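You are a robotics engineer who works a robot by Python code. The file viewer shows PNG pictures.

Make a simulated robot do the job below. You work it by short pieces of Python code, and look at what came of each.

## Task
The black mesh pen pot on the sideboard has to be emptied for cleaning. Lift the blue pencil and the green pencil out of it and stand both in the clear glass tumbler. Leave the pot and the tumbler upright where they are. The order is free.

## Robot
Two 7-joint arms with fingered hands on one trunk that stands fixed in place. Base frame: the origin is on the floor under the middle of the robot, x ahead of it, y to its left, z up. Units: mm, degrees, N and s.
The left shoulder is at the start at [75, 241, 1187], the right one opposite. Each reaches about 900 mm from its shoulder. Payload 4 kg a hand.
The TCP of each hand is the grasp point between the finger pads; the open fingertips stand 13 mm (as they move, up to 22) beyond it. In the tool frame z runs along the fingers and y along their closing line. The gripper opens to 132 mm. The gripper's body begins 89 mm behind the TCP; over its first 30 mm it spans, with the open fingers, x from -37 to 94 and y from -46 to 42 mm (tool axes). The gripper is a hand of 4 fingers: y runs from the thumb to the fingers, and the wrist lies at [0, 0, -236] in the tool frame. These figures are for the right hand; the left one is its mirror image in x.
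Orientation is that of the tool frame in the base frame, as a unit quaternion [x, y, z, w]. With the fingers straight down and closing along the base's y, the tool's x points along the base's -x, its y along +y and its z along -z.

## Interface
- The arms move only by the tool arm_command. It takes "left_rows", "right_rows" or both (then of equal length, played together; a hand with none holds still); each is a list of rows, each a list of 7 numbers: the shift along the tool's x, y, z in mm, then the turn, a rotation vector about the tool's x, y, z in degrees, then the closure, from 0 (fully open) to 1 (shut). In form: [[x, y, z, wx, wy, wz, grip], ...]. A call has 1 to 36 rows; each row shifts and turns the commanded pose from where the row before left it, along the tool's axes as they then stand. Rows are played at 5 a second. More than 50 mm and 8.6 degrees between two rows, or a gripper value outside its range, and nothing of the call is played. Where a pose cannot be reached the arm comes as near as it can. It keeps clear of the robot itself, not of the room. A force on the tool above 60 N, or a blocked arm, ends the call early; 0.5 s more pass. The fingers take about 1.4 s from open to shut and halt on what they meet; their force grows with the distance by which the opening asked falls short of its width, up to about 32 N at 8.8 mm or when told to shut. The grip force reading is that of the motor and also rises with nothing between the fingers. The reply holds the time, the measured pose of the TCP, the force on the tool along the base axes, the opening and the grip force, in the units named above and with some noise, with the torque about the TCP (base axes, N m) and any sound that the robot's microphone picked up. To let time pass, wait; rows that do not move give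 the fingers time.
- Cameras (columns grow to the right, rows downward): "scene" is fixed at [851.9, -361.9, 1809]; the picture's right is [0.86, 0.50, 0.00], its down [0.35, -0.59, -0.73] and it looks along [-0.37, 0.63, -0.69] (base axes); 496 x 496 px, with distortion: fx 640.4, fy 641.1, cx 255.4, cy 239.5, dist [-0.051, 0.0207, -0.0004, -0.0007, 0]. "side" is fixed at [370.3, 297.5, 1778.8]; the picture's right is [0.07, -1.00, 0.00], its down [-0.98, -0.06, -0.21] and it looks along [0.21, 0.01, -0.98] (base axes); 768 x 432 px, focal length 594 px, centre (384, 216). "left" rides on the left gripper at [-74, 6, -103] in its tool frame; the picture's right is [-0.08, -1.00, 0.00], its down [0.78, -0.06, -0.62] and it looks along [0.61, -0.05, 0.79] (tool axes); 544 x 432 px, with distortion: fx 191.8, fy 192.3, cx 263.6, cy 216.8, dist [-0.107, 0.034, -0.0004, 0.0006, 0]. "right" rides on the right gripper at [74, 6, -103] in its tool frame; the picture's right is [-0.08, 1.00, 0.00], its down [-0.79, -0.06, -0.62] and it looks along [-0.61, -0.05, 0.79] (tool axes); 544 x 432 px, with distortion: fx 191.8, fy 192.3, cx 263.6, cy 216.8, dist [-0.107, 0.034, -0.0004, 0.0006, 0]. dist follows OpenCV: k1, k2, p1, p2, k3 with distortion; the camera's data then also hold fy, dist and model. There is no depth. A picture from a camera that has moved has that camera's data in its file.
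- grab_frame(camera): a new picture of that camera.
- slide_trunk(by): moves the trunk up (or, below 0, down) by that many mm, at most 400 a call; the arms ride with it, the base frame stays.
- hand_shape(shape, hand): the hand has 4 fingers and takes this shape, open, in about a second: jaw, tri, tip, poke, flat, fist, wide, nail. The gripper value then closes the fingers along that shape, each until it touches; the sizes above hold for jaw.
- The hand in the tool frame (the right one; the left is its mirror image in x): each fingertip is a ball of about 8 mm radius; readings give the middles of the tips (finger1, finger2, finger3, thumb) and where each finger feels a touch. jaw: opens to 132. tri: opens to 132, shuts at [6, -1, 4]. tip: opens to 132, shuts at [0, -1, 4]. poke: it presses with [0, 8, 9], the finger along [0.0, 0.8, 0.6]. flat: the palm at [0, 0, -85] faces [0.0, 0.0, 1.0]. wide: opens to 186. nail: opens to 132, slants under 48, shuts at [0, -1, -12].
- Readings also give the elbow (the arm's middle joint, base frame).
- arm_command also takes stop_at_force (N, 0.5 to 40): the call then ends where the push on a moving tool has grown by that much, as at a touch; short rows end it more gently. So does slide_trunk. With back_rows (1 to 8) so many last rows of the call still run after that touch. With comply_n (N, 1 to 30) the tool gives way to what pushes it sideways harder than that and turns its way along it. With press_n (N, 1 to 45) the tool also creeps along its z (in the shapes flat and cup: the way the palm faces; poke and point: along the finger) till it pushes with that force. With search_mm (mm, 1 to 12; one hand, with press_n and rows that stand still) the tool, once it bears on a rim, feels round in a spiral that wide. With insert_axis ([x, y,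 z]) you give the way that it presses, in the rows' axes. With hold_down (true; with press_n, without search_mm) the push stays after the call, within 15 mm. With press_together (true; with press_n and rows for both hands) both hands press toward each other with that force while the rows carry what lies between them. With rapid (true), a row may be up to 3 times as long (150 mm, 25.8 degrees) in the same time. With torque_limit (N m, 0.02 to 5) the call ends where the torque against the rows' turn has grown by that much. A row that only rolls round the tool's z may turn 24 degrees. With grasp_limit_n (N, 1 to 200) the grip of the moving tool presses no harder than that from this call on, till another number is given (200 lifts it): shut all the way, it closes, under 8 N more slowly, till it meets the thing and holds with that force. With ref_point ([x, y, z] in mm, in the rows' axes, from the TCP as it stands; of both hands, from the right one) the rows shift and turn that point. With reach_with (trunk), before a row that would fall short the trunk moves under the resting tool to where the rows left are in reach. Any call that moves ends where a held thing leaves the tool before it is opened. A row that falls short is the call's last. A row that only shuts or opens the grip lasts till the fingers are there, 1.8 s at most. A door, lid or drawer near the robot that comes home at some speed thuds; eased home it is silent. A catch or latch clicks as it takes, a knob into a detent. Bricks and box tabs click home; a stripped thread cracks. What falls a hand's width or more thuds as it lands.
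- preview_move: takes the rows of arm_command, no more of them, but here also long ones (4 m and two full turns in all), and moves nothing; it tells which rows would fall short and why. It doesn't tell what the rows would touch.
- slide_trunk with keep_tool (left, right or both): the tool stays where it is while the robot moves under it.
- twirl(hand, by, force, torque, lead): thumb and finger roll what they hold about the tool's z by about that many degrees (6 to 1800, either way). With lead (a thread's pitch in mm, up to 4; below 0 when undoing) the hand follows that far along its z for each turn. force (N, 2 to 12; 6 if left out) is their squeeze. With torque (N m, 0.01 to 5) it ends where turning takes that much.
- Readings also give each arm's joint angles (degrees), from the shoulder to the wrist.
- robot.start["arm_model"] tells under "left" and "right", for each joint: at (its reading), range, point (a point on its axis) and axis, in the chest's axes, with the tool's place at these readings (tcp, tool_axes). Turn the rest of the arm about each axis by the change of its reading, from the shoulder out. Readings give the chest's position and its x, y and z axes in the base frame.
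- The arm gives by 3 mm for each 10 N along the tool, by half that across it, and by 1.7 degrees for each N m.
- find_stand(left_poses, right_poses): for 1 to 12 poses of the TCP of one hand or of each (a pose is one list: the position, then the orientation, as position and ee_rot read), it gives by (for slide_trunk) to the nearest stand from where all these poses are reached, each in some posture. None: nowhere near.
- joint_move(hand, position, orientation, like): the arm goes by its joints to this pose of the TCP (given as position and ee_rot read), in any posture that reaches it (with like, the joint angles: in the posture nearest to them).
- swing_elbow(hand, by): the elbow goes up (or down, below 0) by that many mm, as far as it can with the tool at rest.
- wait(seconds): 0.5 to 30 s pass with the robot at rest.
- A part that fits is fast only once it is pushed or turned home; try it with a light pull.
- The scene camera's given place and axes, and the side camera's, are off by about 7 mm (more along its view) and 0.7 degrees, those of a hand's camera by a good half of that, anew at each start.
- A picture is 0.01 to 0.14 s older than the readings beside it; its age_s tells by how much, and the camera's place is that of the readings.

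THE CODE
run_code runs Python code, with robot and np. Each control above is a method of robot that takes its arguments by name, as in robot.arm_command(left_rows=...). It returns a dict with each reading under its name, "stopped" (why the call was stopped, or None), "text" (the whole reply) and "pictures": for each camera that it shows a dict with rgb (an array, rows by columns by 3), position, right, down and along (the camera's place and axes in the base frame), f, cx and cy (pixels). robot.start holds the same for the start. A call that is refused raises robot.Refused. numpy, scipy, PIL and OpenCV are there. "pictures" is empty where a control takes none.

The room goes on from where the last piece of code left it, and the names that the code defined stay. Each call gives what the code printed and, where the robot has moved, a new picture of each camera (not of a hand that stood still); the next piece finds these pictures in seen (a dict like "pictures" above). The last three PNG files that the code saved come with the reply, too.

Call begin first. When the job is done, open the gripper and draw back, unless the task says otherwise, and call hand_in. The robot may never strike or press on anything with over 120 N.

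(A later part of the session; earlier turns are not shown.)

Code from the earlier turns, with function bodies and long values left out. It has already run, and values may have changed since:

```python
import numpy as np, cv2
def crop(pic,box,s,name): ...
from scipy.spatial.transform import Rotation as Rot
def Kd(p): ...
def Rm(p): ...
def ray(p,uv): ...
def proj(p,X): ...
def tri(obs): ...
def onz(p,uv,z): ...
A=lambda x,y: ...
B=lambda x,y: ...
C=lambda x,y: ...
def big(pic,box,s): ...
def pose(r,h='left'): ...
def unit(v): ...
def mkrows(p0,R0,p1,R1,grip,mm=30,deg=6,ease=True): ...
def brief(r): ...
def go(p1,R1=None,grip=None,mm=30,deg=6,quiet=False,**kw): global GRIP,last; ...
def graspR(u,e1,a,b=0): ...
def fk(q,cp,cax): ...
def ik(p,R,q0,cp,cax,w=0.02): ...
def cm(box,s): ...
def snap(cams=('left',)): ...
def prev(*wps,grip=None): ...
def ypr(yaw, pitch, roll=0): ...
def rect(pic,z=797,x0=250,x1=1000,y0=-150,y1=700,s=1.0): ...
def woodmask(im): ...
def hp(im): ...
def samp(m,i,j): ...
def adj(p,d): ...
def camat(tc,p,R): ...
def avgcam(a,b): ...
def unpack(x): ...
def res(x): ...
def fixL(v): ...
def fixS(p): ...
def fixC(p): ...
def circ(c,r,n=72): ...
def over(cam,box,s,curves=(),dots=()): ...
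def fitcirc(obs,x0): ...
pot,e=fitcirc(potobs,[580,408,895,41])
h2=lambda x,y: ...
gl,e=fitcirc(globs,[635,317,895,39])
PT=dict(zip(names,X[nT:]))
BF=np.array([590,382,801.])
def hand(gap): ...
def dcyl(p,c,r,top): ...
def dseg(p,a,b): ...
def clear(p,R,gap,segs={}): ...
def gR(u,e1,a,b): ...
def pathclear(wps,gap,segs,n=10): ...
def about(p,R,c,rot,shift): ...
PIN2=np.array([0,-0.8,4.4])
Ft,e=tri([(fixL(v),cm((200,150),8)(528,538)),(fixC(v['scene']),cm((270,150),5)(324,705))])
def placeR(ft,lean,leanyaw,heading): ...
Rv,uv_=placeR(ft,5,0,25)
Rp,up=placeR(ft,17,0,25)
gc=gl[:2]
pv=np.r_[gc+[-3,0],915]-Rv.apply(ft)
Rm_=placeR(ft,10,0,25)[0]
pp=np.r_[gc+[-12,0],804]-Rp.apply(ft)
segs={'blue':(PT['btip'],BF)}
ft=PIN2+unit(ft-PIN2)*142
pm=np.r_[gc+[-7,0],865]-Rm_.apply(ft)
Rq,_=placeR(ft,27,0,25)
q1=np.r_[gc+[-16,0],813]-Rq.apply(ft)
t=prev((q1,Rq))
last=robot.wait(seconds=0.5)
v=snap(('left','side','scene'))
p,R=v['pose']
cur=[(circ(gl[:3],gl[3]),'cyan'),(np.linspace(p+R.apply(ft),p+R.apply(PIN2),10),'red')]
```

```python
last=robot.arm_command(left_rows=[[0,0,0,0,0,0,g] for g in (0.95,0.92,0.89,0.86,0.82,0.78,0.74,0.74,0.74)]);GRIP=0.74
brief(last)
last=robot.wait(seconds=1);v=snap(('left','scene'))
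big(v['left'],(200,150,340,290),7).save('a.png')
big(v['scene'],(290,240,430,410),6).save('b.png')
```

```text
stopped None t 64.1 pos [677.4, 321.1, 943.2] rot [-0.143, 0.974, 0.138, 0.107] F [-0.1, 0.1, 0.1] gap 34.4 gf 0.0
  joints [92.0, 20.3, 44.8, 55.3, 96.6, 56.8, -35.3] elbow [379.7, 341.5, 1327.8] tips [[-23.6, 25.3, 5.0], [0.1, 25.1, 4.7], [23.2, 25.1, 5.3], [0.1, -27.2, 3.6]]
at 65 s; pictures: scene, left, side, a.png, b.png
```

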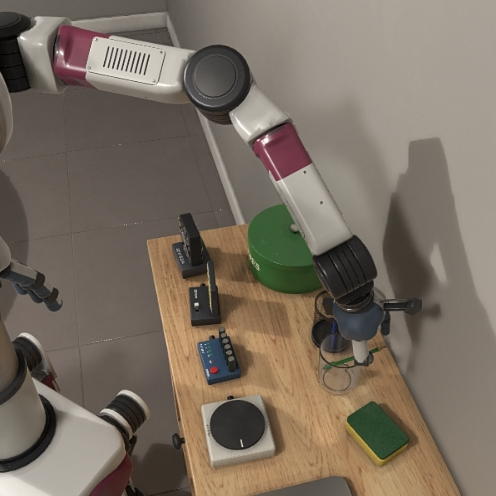

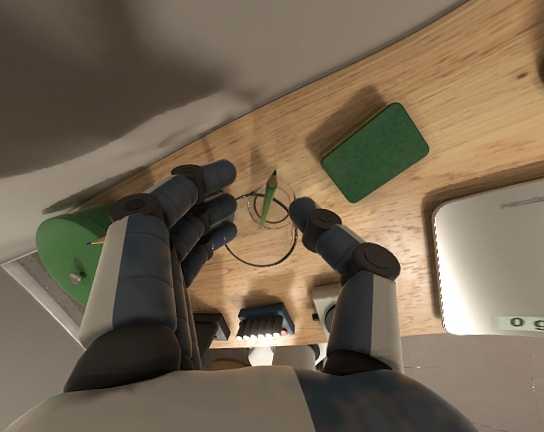

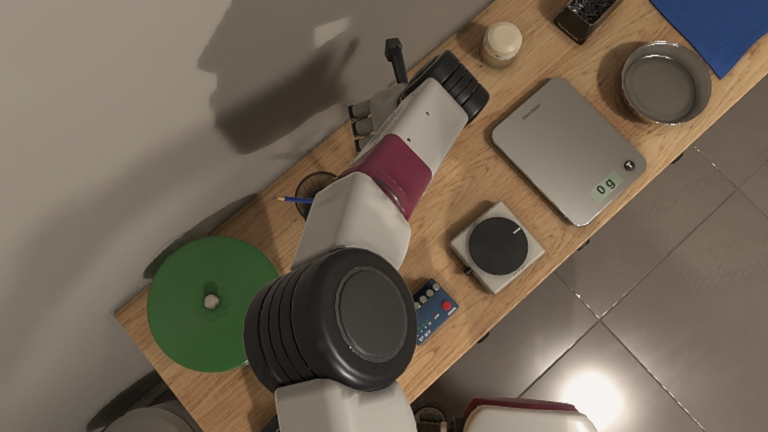

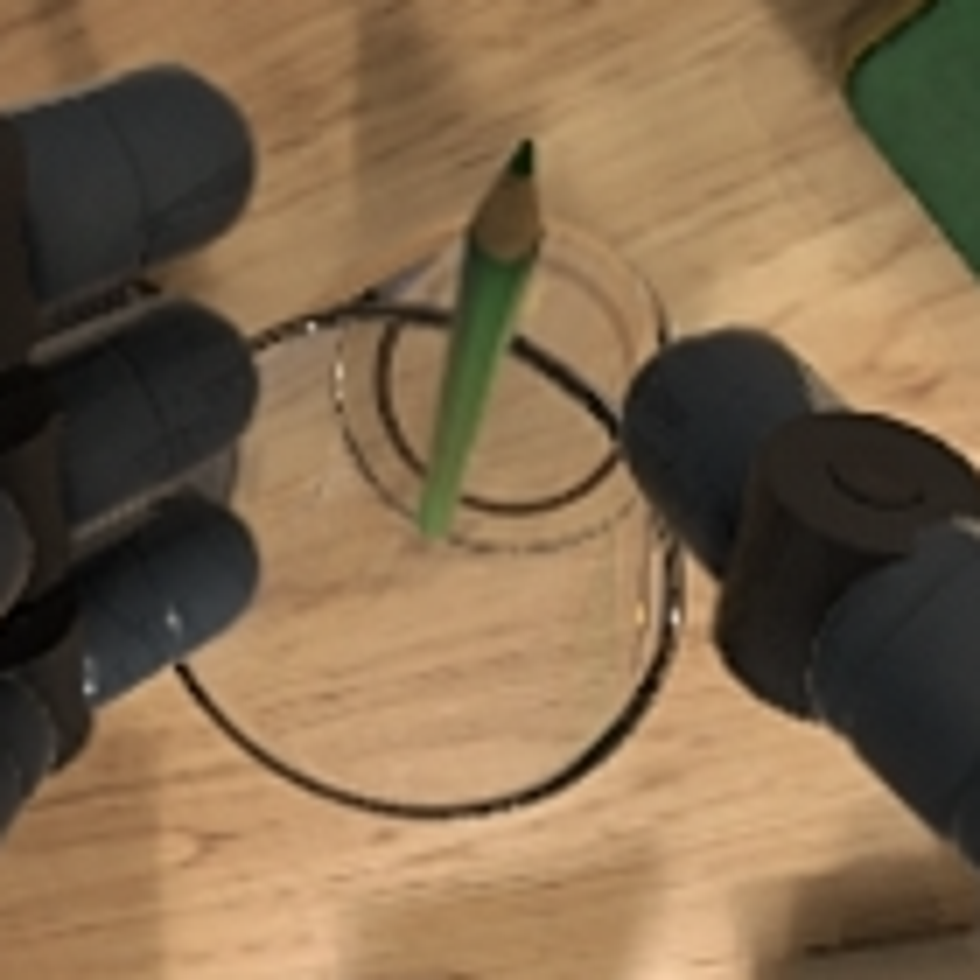

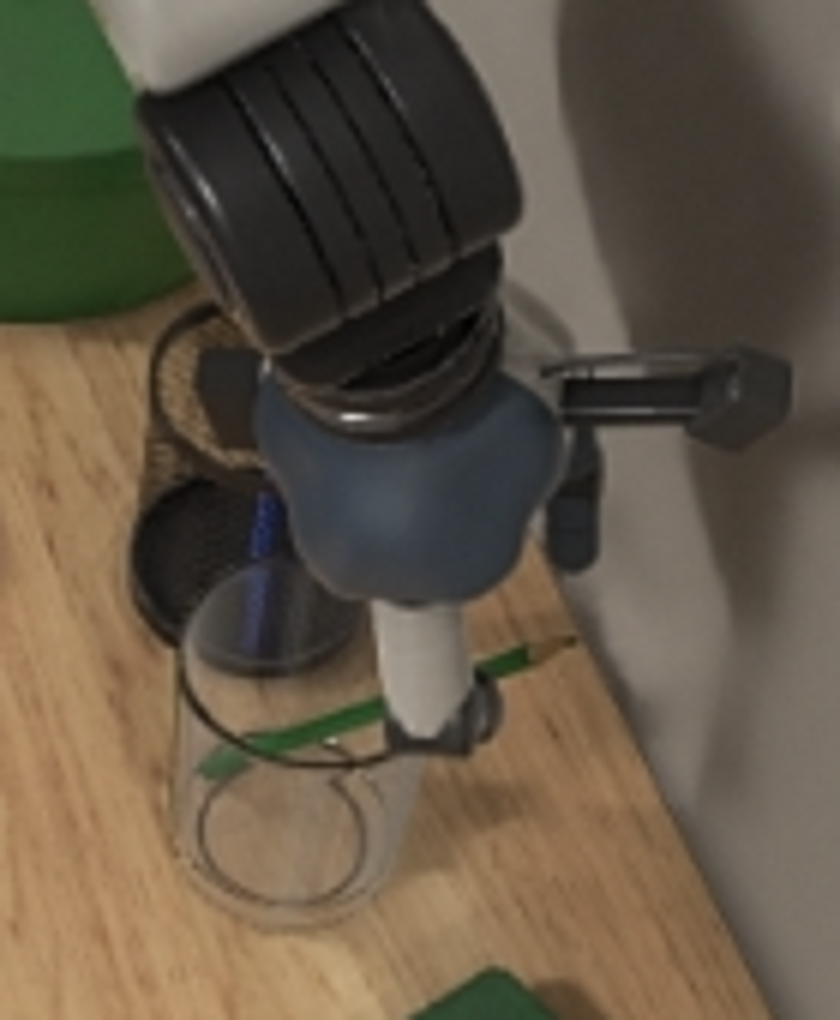

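```python
l_=cm((200,150),7);s2=cm((290,240),6)
g2t,e1_=tri([(fixL(v),l_(528,140)),(fixC(v['scene']),s2(578,639))]);g2f,e2_=tri([(fixL(v),l_(433,530)),(fixC(v['scene']),s2(200,770))])
print(g2t,e1_,g2f,e2_,np.linalg.norm(g2t-g2f),np.degrees(np.arccos(unit(g2t-g2f)[2])))
segs={'blue':(PT['btip'],BF),'green':(g2t,g2f)}
p,R=pose(last)
w1=(p-R.apply([0,0,60])+[-10,-5,0],R);w2=(np.array([545,385,1000.]),ypr(40,35))
print(pathclear([w1,w2],34,segs))
t=prev(w1,w2)
if 'every row' in t:
    go(*w1,mm=10,quiet=True);go(*w2,mm=20,deg=5,grip=0.5)
    last=robot.wait(seconds=0.5);vA=snap(('left','side','scene'))
    big(vA['left'],(200,120,330,250),8).save('a.png')
    big(vA['scene'],(290,240,430,410),6).save('b.png')
```

```text
[705.18 324.95 944.96] [0.04 0.04] [600.18 321.89 813.56] [0.88 0.88] 168.23257981731797 38.6408375724807
{'pot': (61.1, 'f3'), 'glass': (38.1, 'th'), 'tin': (107.7, 'f3'), 'wall': (30.7, 'cam'), 'panel': (147.6, 'body'), 'blue': (77.3, 'f2'), 'green': (15.2, 'th')}
8 every row is in reach
stopped None t 69.3 pos [545.3, 386.7, 1002.7] rot [-0.301, 0.833, 0.155, 0.437] F [-0.1, -0.3, 0.8] gap 65.3 gf 0.0
  joints [106.6, 37.4, 27.0, 116.2, 28.0, 76.9, 56.7] elbow [326.8, 435.2, 1392.1] tips [[-23.1, 40.9, 4.6], [0.2, 40.8, 4.7], [23.3, 41.0, 5.5], [0.0, -42.0, 3.4]]
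at 70 s; pictures: scene, left, side, a.png, b.png
```

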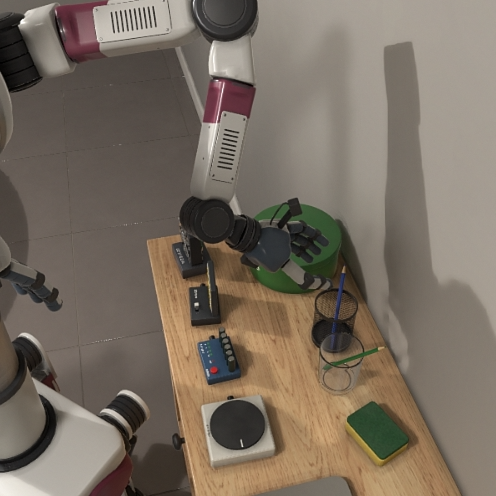

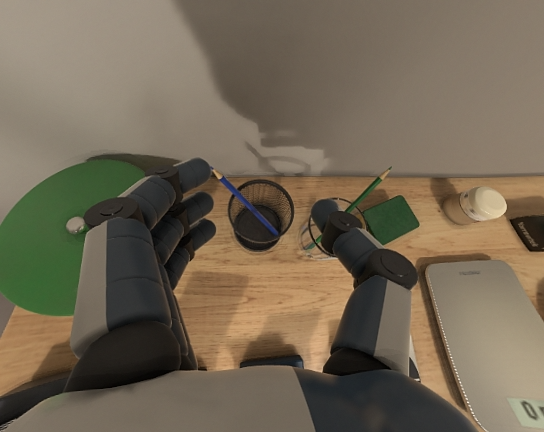

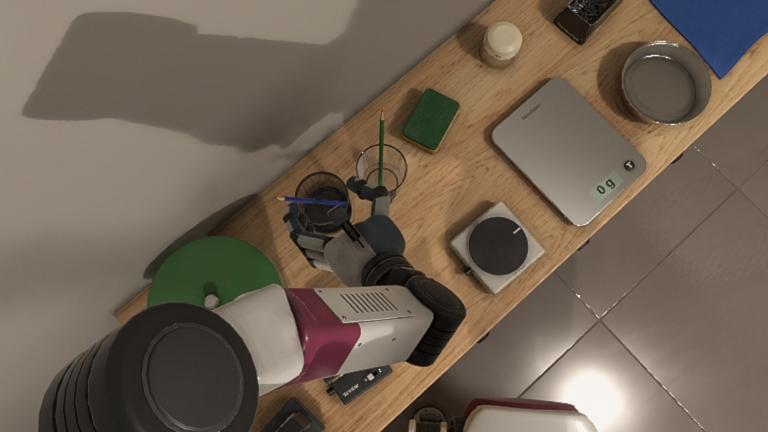

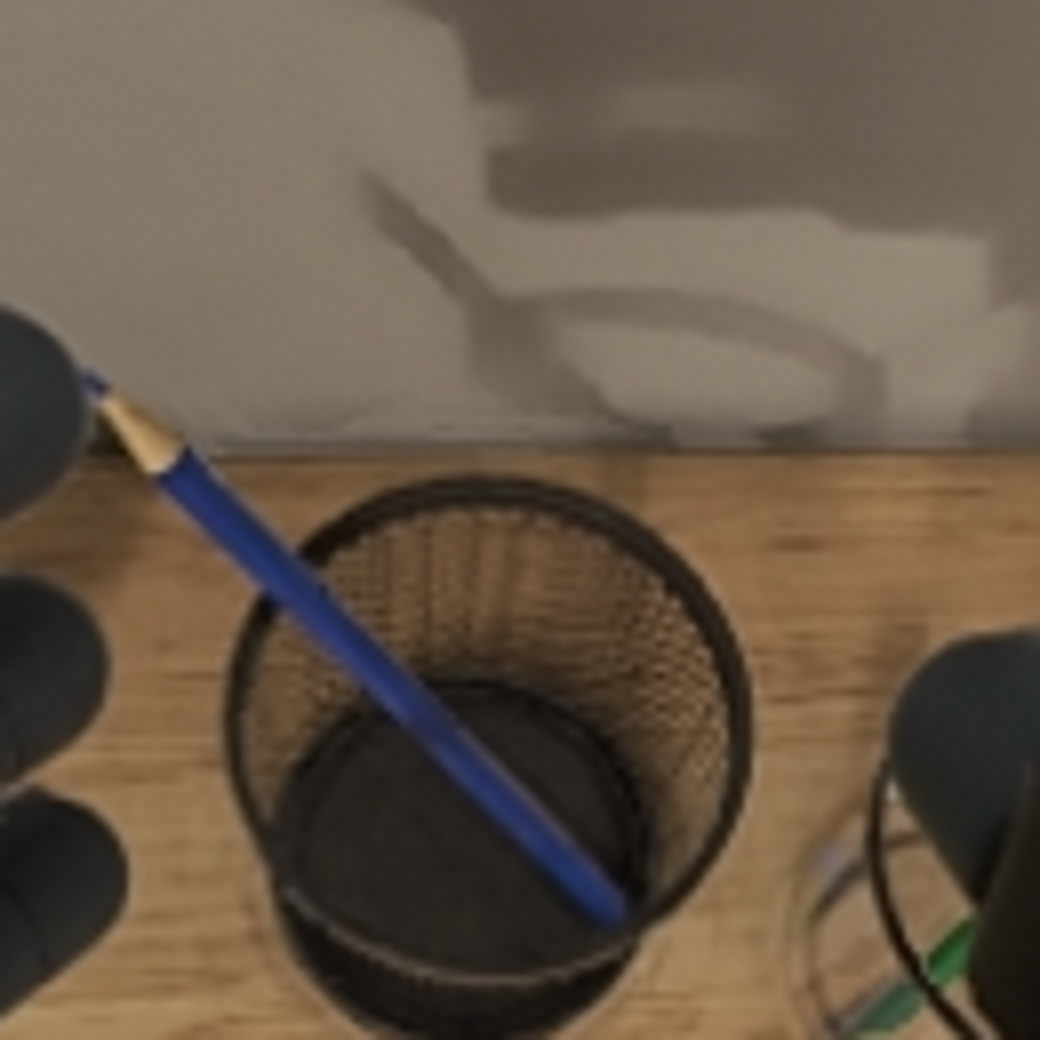

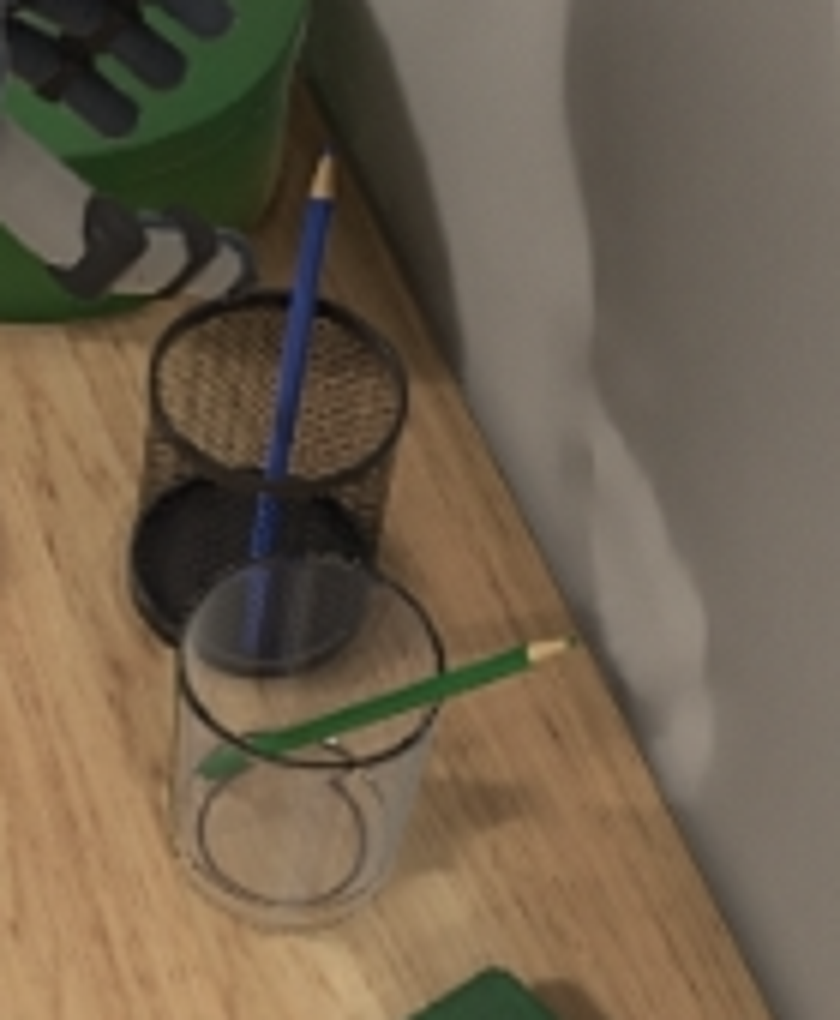

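```python
z2=cm((200,120),8)
big(vA['side'],(260,140,420,250),6).save('c.png')
cL,cS,cC=fixL(vA),fixS(vA['side']),fixC(vA['scene'])
bc,e=tri([(cL,z2(172,463)),(cC,s2(321,198))]);print('cone',bc,e)
bt,e=tri([(cL,z2(84,374)),(cC,s2(328,145))]);print('tip',bt,e)
bf,e=tri([(cL,z2(612,912)),(cC,s2(255,652))]);print('foot',bf,e,np.linalg.norm(bt-bf))
ub=unit(bc-bf);print(ub,unit(bt-bf))
bt=bc+ub*18.5
s_=30;Bp=bt-s_*ub
RB=gR(ub,np.array([0.965,0.26,0]),25,50);pB=Bp-RB.apply([0,-0.8,4.4])
segs={'green':(g2t,g2f)}
print(pB,RB.apply([0,0,1]),clear(pB,RB,6,segs),clear(pB,RB,26,segs))
pre=pB-RB.apply([0,0,45]);hi_=pre+[-15,-15,35]
print(pathclear([(hi_,RB),(pre,RB)],26,{**segs,'blue':(bt,bf)}))
t=prev((hi_,RB),(pre,RB),(pB,RB))
if 'every row' in t:
    go(pose(last)[0],grip=0.8,quiet=True)
    go(hi_,RB,deg=4,quiet=True);go(pre,RB,mm=12)
    last=robot.wait(seconds=0.5);v=snap(('left','side','scene'))
    cur=[(np.linspace(bf,bt,20),'red'),(circ(pot[:3],pot[3]),'yellow')]
    p,R=v['pose']
    over(fixL(v),(190,130,350,270),7,cur,[(p+R.apply(v['tips']),'cyan'),(Bp,'white')]).save('a.png')
    over(cS,(260,140,420,250),6,cur).save('c.png')
```

```text
cone [565.02 460.03 927.51] [0.41 0.41]
tip [561.78 470.27 941.49] [0.32 0.32]
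foot [591.62 379.63 801.08] [1.53 1.53] 169.75902466715954
[-0.17  0.53  0.83] [-0.18  0.53  0.83]
[563.75 454.55 920.94] [ 0.63 -0.03 -0.77] {'pot': (0.3, 'f3'), 'glass': (88.1, 'th'), 'tin': (26.3, 'f3'), 'wall': (25.6, 'cam'), 'panel': (164.8, 'body'), 'green': (134.6, 'th')} {'pot': (2.7, 'f3'), 'glass': (84.2, 'th'), 'tin': (13.3, 'f3'), 'wall': (25.6, 'cam'), 'panel': (164.8, 'body'), 'green': (128.9, 'th')}
{'pot': (41.0, 'f3'), 'glass': (108.2, 'th'), 'tin': (34.4, 'f3'), 'wall': (45.0, 'cam'), 'panel': (149.5, 'body'), 'green': (134.5, 'th'), 'blue': (18.7, 'f1')}
8 every row is in reach
stopped None t 75.0 pos [536.5, 455.3, 952.9] rot [-0.413, 0.846, -0.158, 0.297] F [0.3, -0.3, 0.8] gap 26.8 gf 0.1
  joints [112.3, 68.8, 23.9, 105.5, 20.5, 21.7, 52.9] elbow [184.7, 557.1, 1364.9] tips [[-22.5, 22.7, 5.8], [0.2, 21.4, 5.7], [22.5, 21.4, 4.9], [0.3, -22.1, 4.7]]
at 75 s; pictures: scene, left, side, a.png, c.png
```

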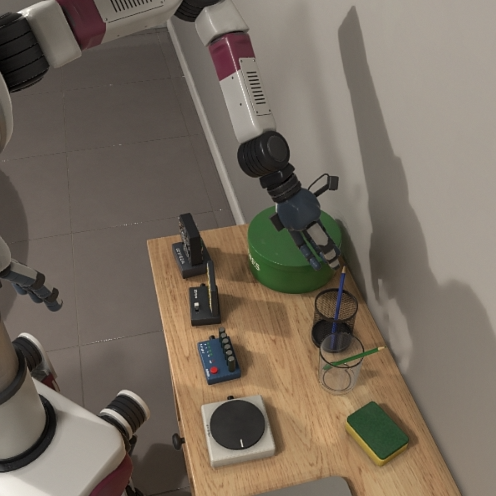

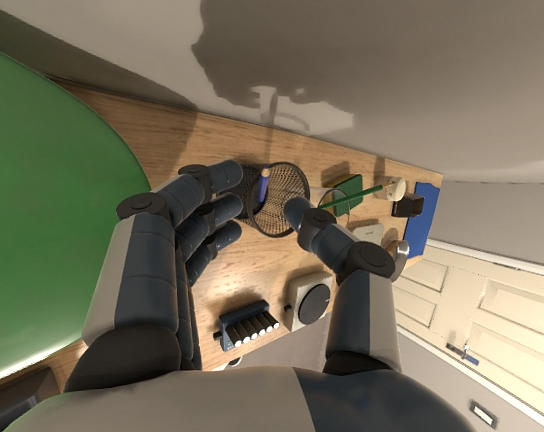

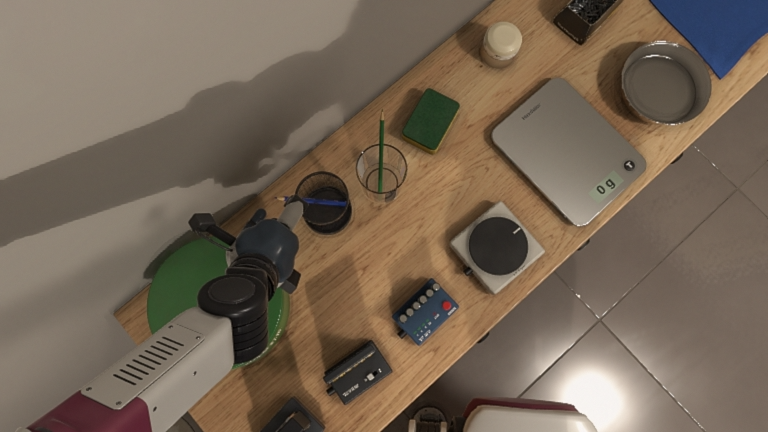

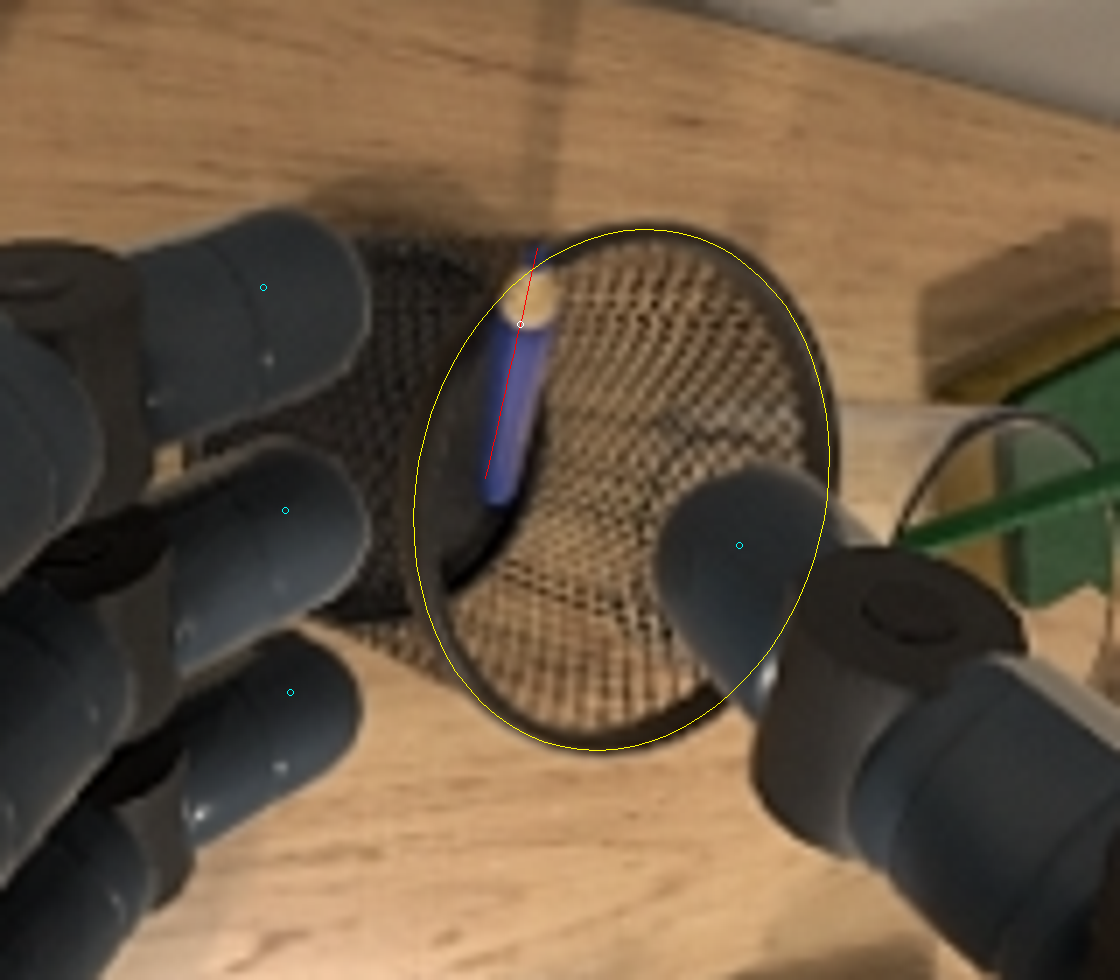

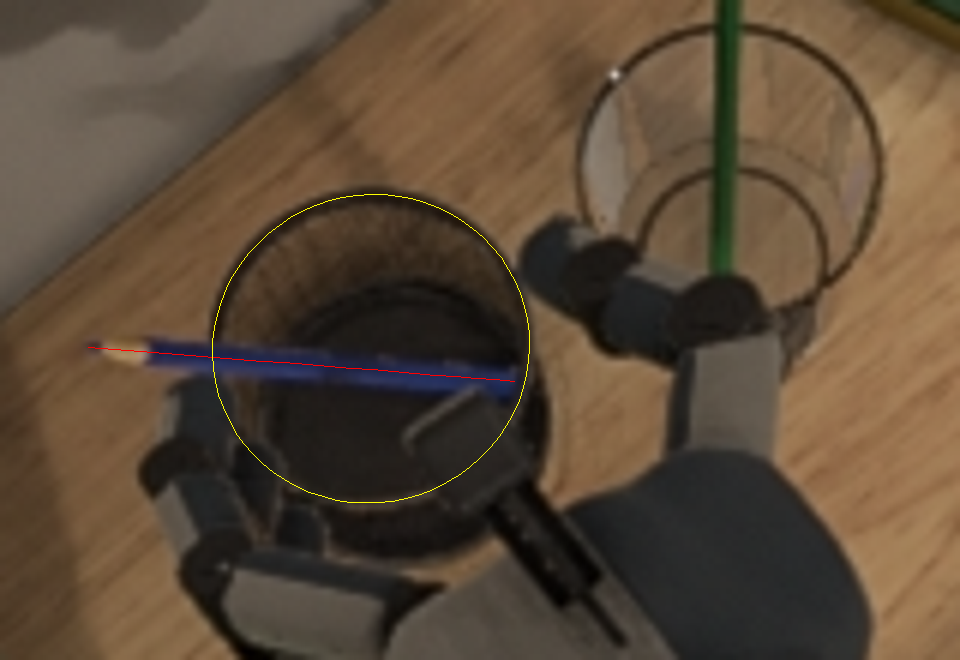

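```python
l2=cm((190,130),7);s3=cm((260,140),6)
bc2,e=tri([(cL,z2(172,463)),(cC,s2(321,198)),(fixL(v),l2(528,298)),(cS,s3(148,353))]);print(bc2,e)
bf2,e=tri([(cL,z2(612,912)),(cC,s2(255,652)),(fixL(v),l2(497,492))]);print(bf2,e)
ub=unit(bc2-bf2);bt=bc2+18.5*ub;bf=bf2
s_=27.5;Bp=bt-s_*ub
pB=Bp-RB.apply([0,-0.5,4.6]);print(pB,clear(pB,RB,6,segs),clear(pB,RB,26,segs))
go(pB,RB,mm=5,stop_at_force=4)
last=robot.wait(seconds=0.5);brief(last);v=snap(('left','side','scene'))
p,R=v['pose'];print('target in tool',R.inv().apply(Bp-p))
cur=[(np.linspace(bf,bt,20),'red'),(circ(pot[:3],pot[3]),'yellow')]
over(fixL(v),(200,150,340,270),8,cur,[(p+R.apply(v['tips']),'cyan'),(Bp,'white')]).save('a.png')
big(v['scene'],(280,200,400,380),6).save('b.png')
```

```text
[565.   459.52 927.61] [0.29 0.72 0.5  1.11]
[591.26 378.13 803.85] [1.67 2.25 1.38]
[563.35 455.07 923.5 ] {'pot': (2.9, 'f3'), 'glass': (90.0, 'th'), 'tin': (27.3, 'f3'), 'wall': (25.6, 'cam'), 'panel': (166.2, 'body'), 'green': (136.2, 'th')} {'pot': (4.0, 'f3'), 'glass': (86.3, 'th'), 'tin': (14.4, 'f3'), 'wall': (25.6, 'cam'), 'panel': (166.2, 'body'), 'green': (130.6, 'th')}
stopped None t 77.7 pos [562.9, 454.9, 926.5] rot [-0.409, 0.848, -0.159, 0.298] F [-0.3, -0.8, 0.4] gap 26.8 gf 0.0
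  joints [101.4, 63.9, 31.6, 97.0, 17.1, 18.4, 58.1] elbow [217.1, 544.4, 1348.5] tips [[-22.5, 22.7, 5.8], [0.2, 21.4, 5.7], [22.5, 21.4, 4.9], [0.3, -22.1, 4.7]]
stopped None t 78.2 pos [562.8, 455.0, 926.6] rot [-0.409, 0.848, -0.159, 0.298] F [-0.9, -0.3, 0.6] gap 26.8 gf 0.0
  joints [101.4, 64.0, 31.6, 97.1, 17.0, 18.4, 58.1] elbow [218.4, 541.2, 1350.1] tips [[-22.5, 22.7, 5.8], [0.2, 21.4, 5.7], [22.5, 21.4, 4.9], [0.3, -22.1, 4.7]]
target in tool [0.83 0.8  7.34]
at 78 s; pictures: scene, left, side, a.png, b.png
```

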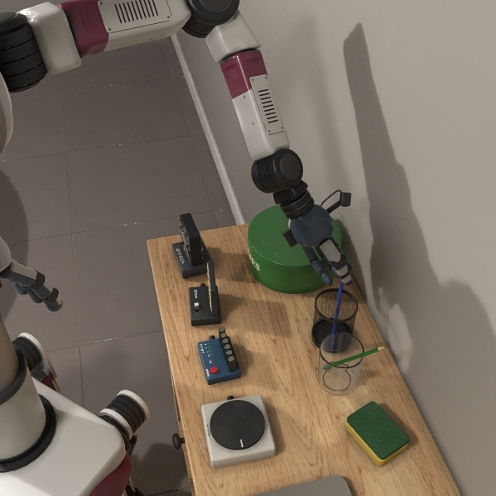

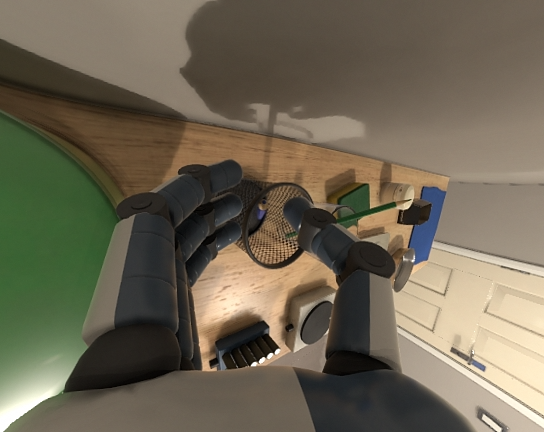

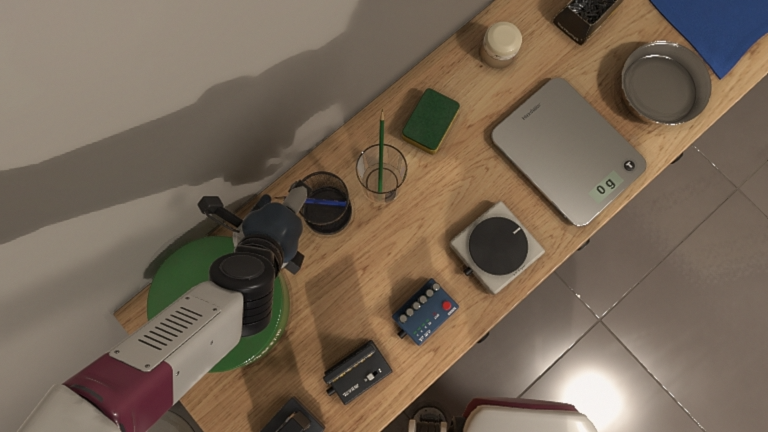

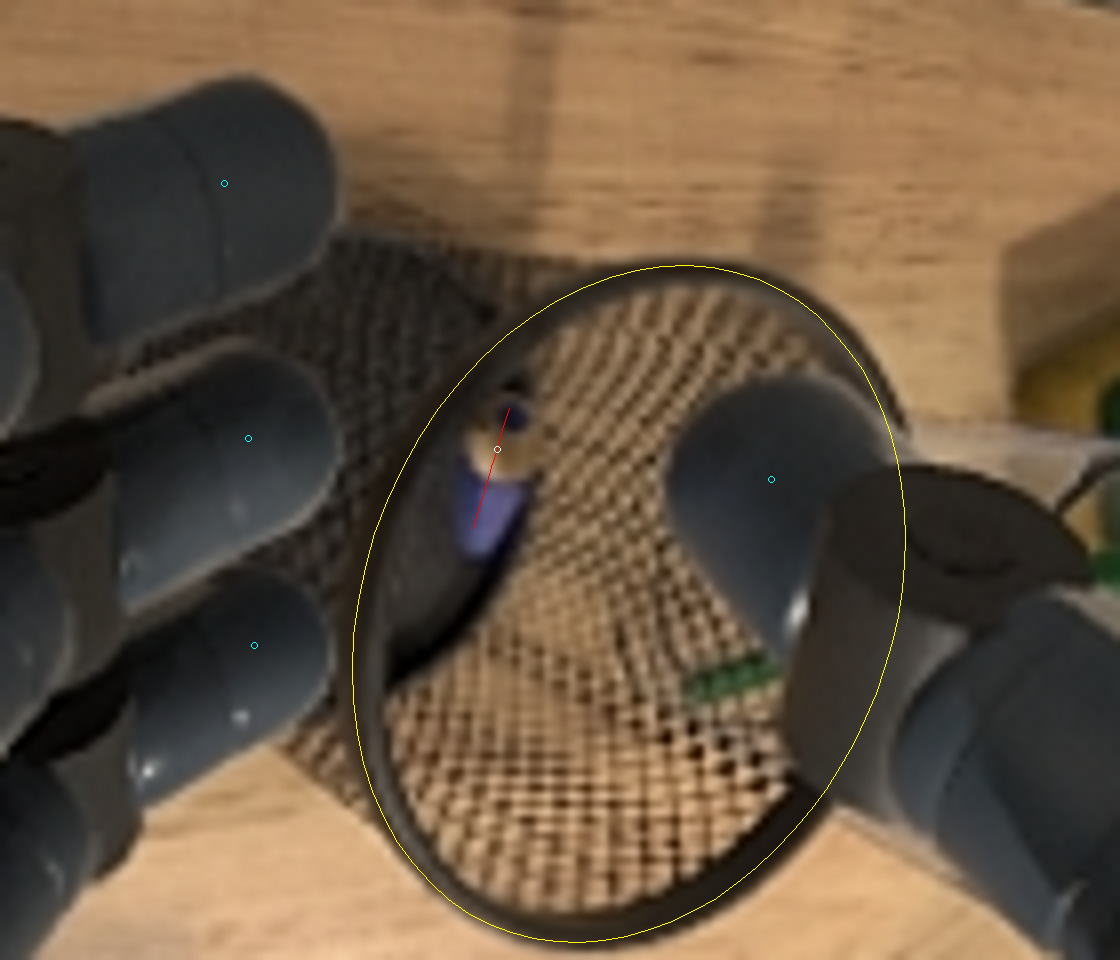

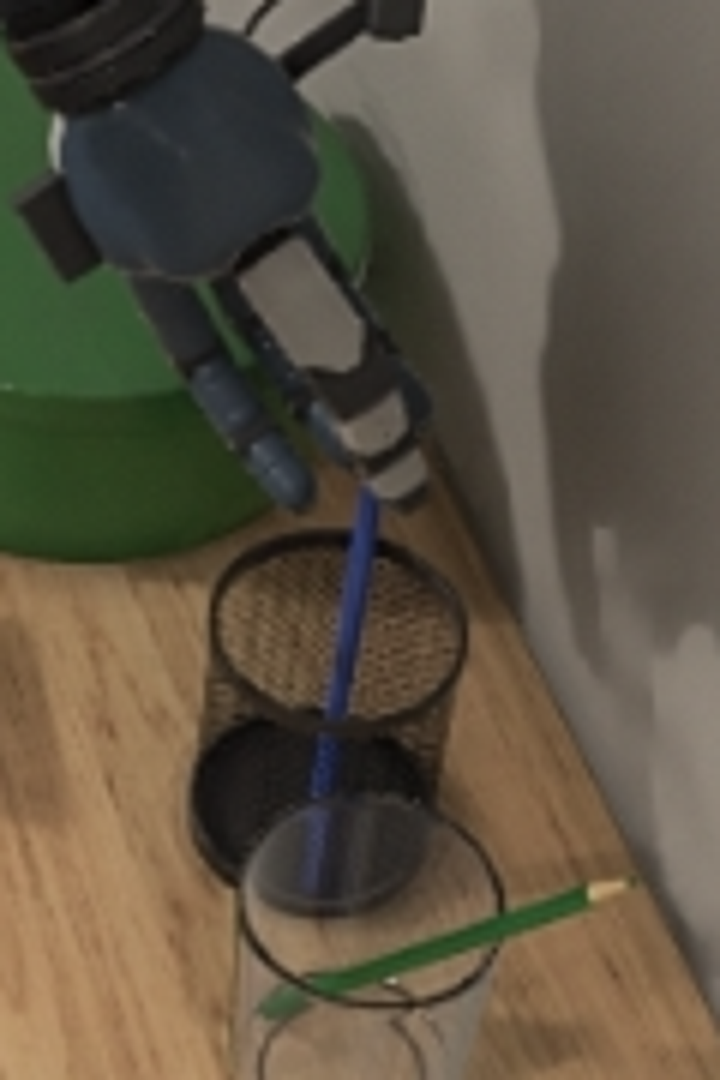

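```python
last=robot.arm_command(left_rows=[[0.4,0.3,1.1,0,0,0,0.8]]*2+[[0,0,0,0,0,0,0.8]]*2,stop_at_force=4);brief(last)
p,R=pose(last);print('target in tool',R.inv().apply(Bp-p))
GRIP=1.0
last=robot.arm_command(left_rows=[[0,0,0,0,0,0,1.0]]*3,grasp_limit_n=7);brief(last)
v=snap(('left',));big(v['left'],(200,150,340,270),8).save('c.png')
if 'left_touch' in last['text'] and last['left_finger_force']>4:
    p,R=pose(last);ax=unit(np.cross(ub,[0,0,1]))
    p1,R1=about(p,R,p+R.apply(PIN2),Rot.from_rotvec(ax*np.radians(3.5)),np.array([-2,3,25.]))
    go(p1,R1,mm=5,stop_at_force=4)
    v=snap(('left','side','scene'))
    big(v['left'],(200,150,340,270),8).save('a.png')
    big(v['scene'],(280,200,400,380),6).save('b.png')
```

```text
stopped None t 79.1 pos [564.9, 454.8, 922.4] rot [-0.409, 0.848, -0.159, 0.298] F [-0.1, 0.4, -0.7] gap 26.8 gf 0.1
  joints [100.4, 63.9, 32.4, 96.7, 16.5, 18.5, 58.5] elbow [216.6, 540.4, 1343.3] tips [[-22.5, 22.7, 5.8], [0.2, 21.4, 5.7], [22.5, 21.4, 4.9], [0.3, -22.1, 4.7]]
target in tool [0.12 0.03 2.76]
stopped None t 80.9 pos [564.9, 454.7, 922.6] rot [-0.409, 0.848, -0.159, 0.298] F [-0.3, 0.0, 0.5] gap 0.7 gf 6.6
  joints [100.5, 63.9, 32.3, 96.8, 16.5, 18.5, 58.4] elbow [216.6, 540.4, 1343.3] tips [[-23.5, 4.7, 4.1], [0.0, 9.9, 7.3], [23.4, 6.3, 3.8], [0.1, -11.2, 3.8]]
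   left_touch: [-, [0.6, 4.4, 7.0], -, [-0.7, -3.1, 5.3]]
stopped None t 82.6 pos [562.3, 456.4, 947.6] rot [-0.404, 0.854, -0.133, 0.299] F [-0.1, 0.6, 0.3] gap 0.3 gf 6.7
  joints [109.7, 62.1, 24.4, 100.3, 23.0, 21.2, 54.1] elbow [219.9, 536.8, 1369.3] tips [[-23.5, 4.7, 4.1], [0.0, 9.9, 7.3], [23.8, 4.7, 3.6], [-0.8, -11.2, 3.6]]
   left_touch: [-, [-0.8, 3.0, 6.0], -, [-1.1, -3.6, 4.3]]
at 83 s; pictures: scene, left, side, c.png, a.png, b.png
```

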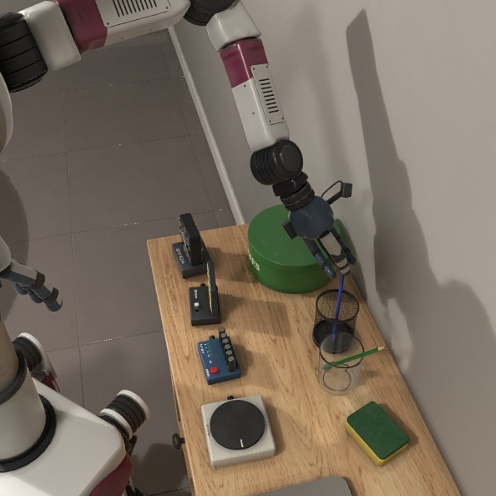

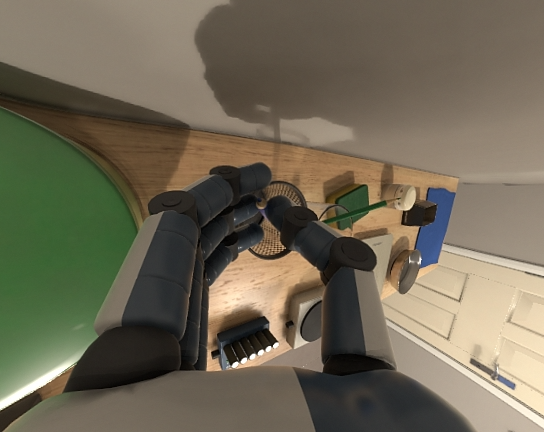

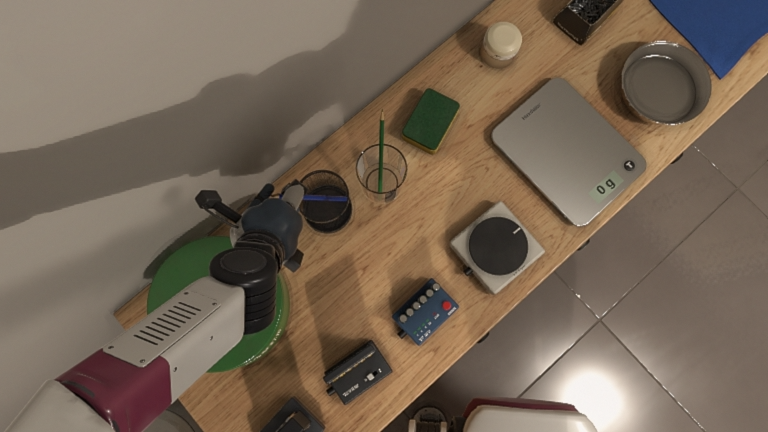

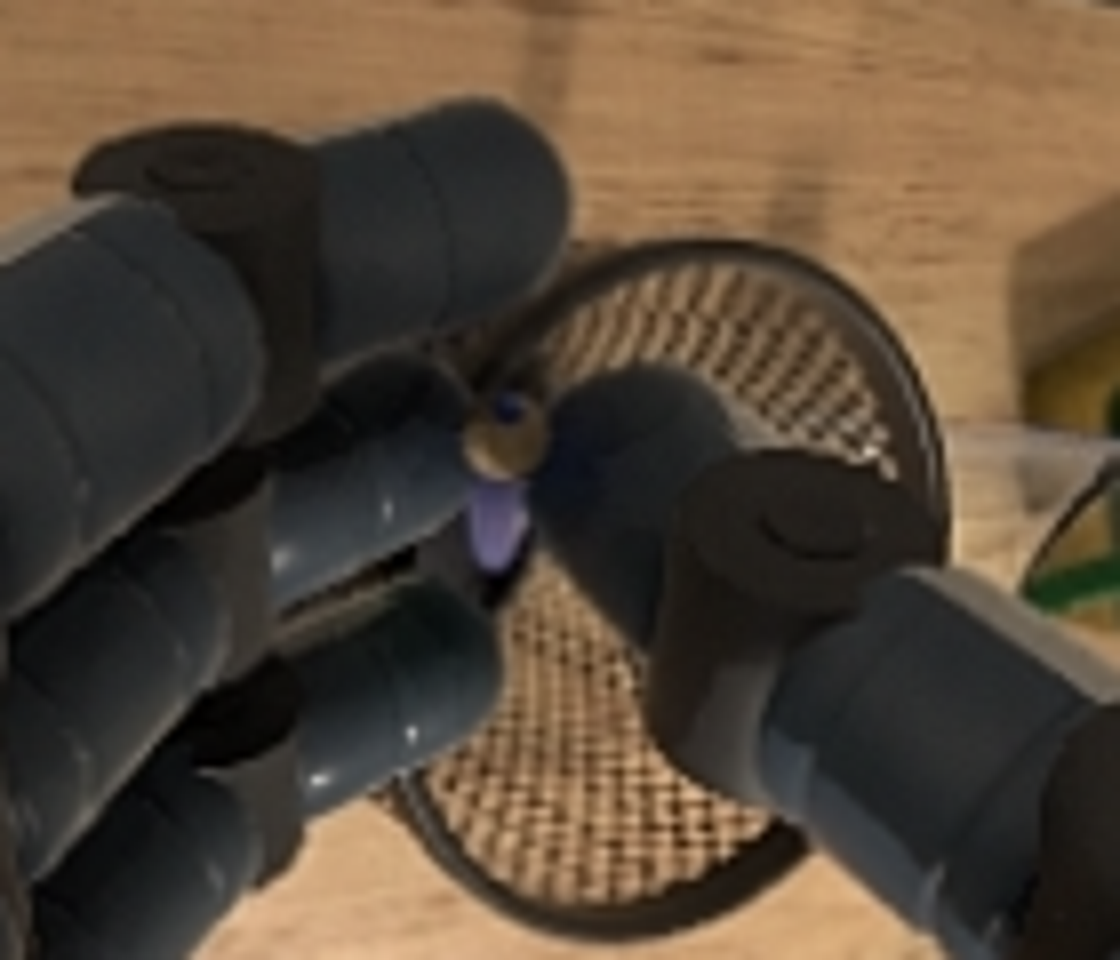

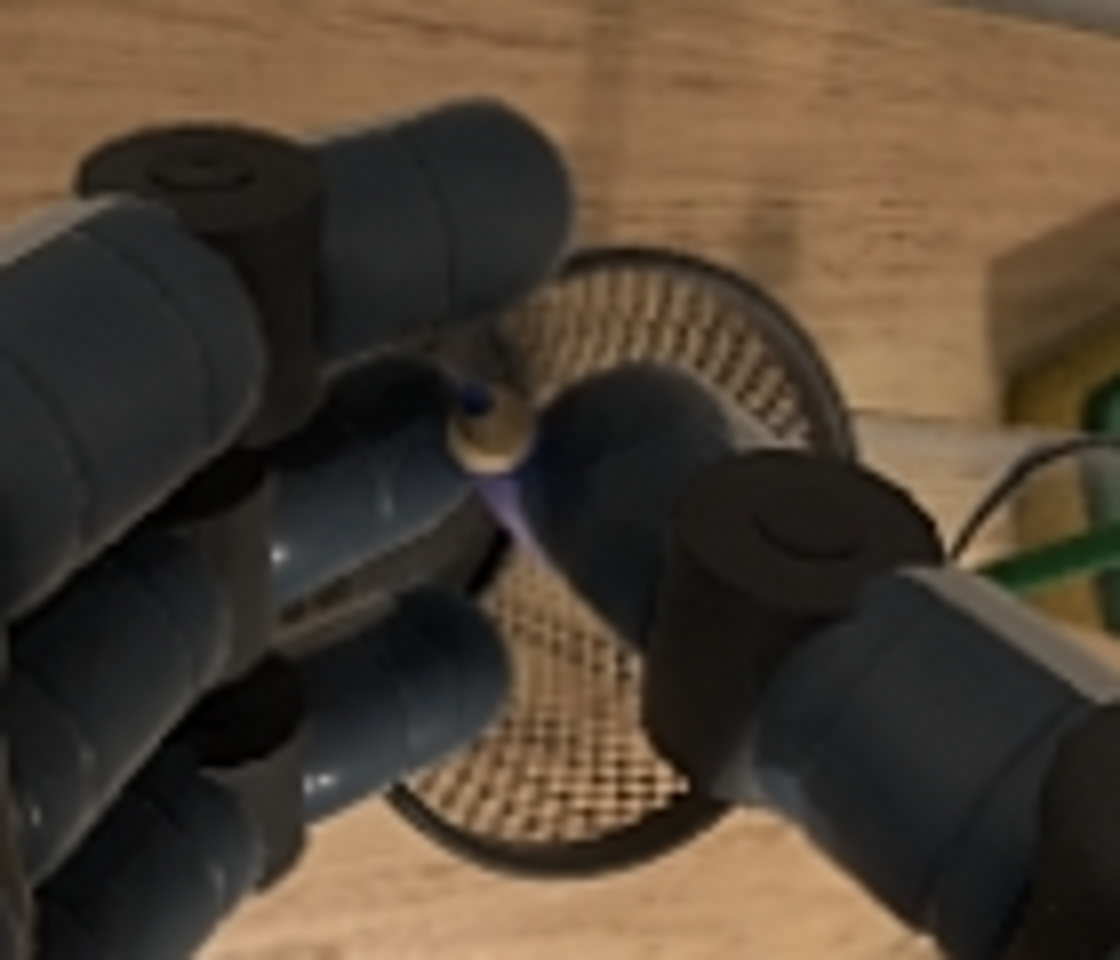

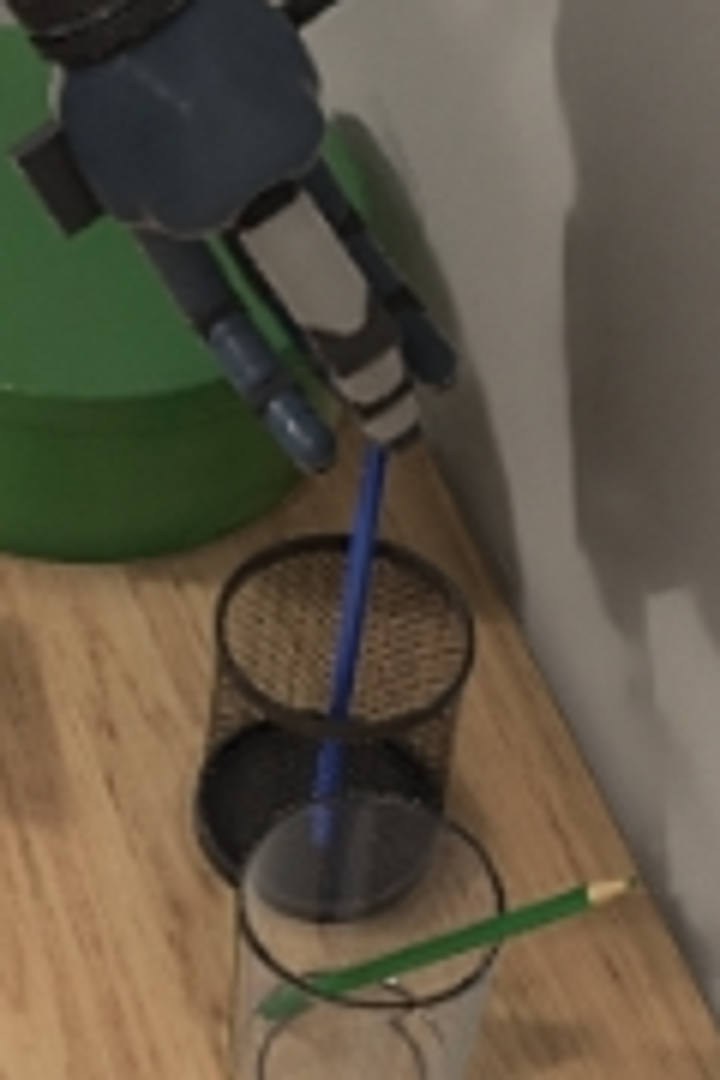

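```python
ax=unit(np.cross(unit([-0.25,0.5,0.83]),[0,0,1]))
for rot,sh in [(10,[-1,0,45.]),(9,[0,-10,75.])]:
    p,R=pose(last);pin=p+R.apply(PIN2)
    p1,R1=about(p,R,pin,Rot.from_rotvec(ax*np.radians(rot)),np.array(sh))
    print(pathclear([(p1,R1)],7,{}))
    go(p1,R1,mm=5,deg=1.5,stop_at_force=3)
    if last['stopped']: break
last=robot.wait(seconds=0.5)
v=snap(('left','side','scene'))
big(v['left'],(200,150,340,270),8).save('a.png')
big(v['scene'],(270,150,410,380),5).save('b.png')
```

```text
{'pot': (26.6, 'f3'), 'glass': (103.8, 'th'), 'tin': (45.6, 'f3'), 'wall': (27.8, 'cam'), 'panel': (179.1, 'body')}
stopped None t 85.1 pos [560.2, 457.6, 993.4] rot [-0.383, 0.873, -0.048, 0.297] F [0.3, 0.5, 0.3] gap 1.1 gf 4.5
  joints [123.7, 51.8, 11.7, 105.7, 37.1, 27.8, 47.7] elbow [245.3, 506.4, 1435.6] tips [[-22.7, 5.2, 5.2], [0.1, 9.2, 7.1], [22.7, 6.0, 4.4], [-0.4, -11.8, 4.1]]
   left_touch: [-, [-0.3, 3.0, 5.6], -, [-0.7, -2.9, 5.7]]
{'pot': (71.8, 'f3'), 'glass': (131.3, 'f3'), 'tin': (89.5, 'f3'), 'wall': (35.1, 'cam'), 'panel': (207.9, 'body')}
stopped None t 88.7 pos [560.8, 446.4, 1067.2] rot [-0.362, 0.885, 0.025, 0.293] F [-0.7, 0.8, -0.2] gap 0.8 gf 5.7
  joints [136.6, 37.6, 2.8, 110.8, 55.2, 29.5, 39.9] elbow [262.3, 450.1, 1513.2] tips [[-23.4, 4.4, 3.4], [0.1, 9.2, 7.1], [22.7, 6.0, 4.4], [0.4, -11.1, 4.4]]
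   left_touch: [-, [-0.1, 3.3, 5.7], -, [-1.2, -3.6, 5.5]]
at 89 s; pictures: scene, left, side, a.png, b.png
```

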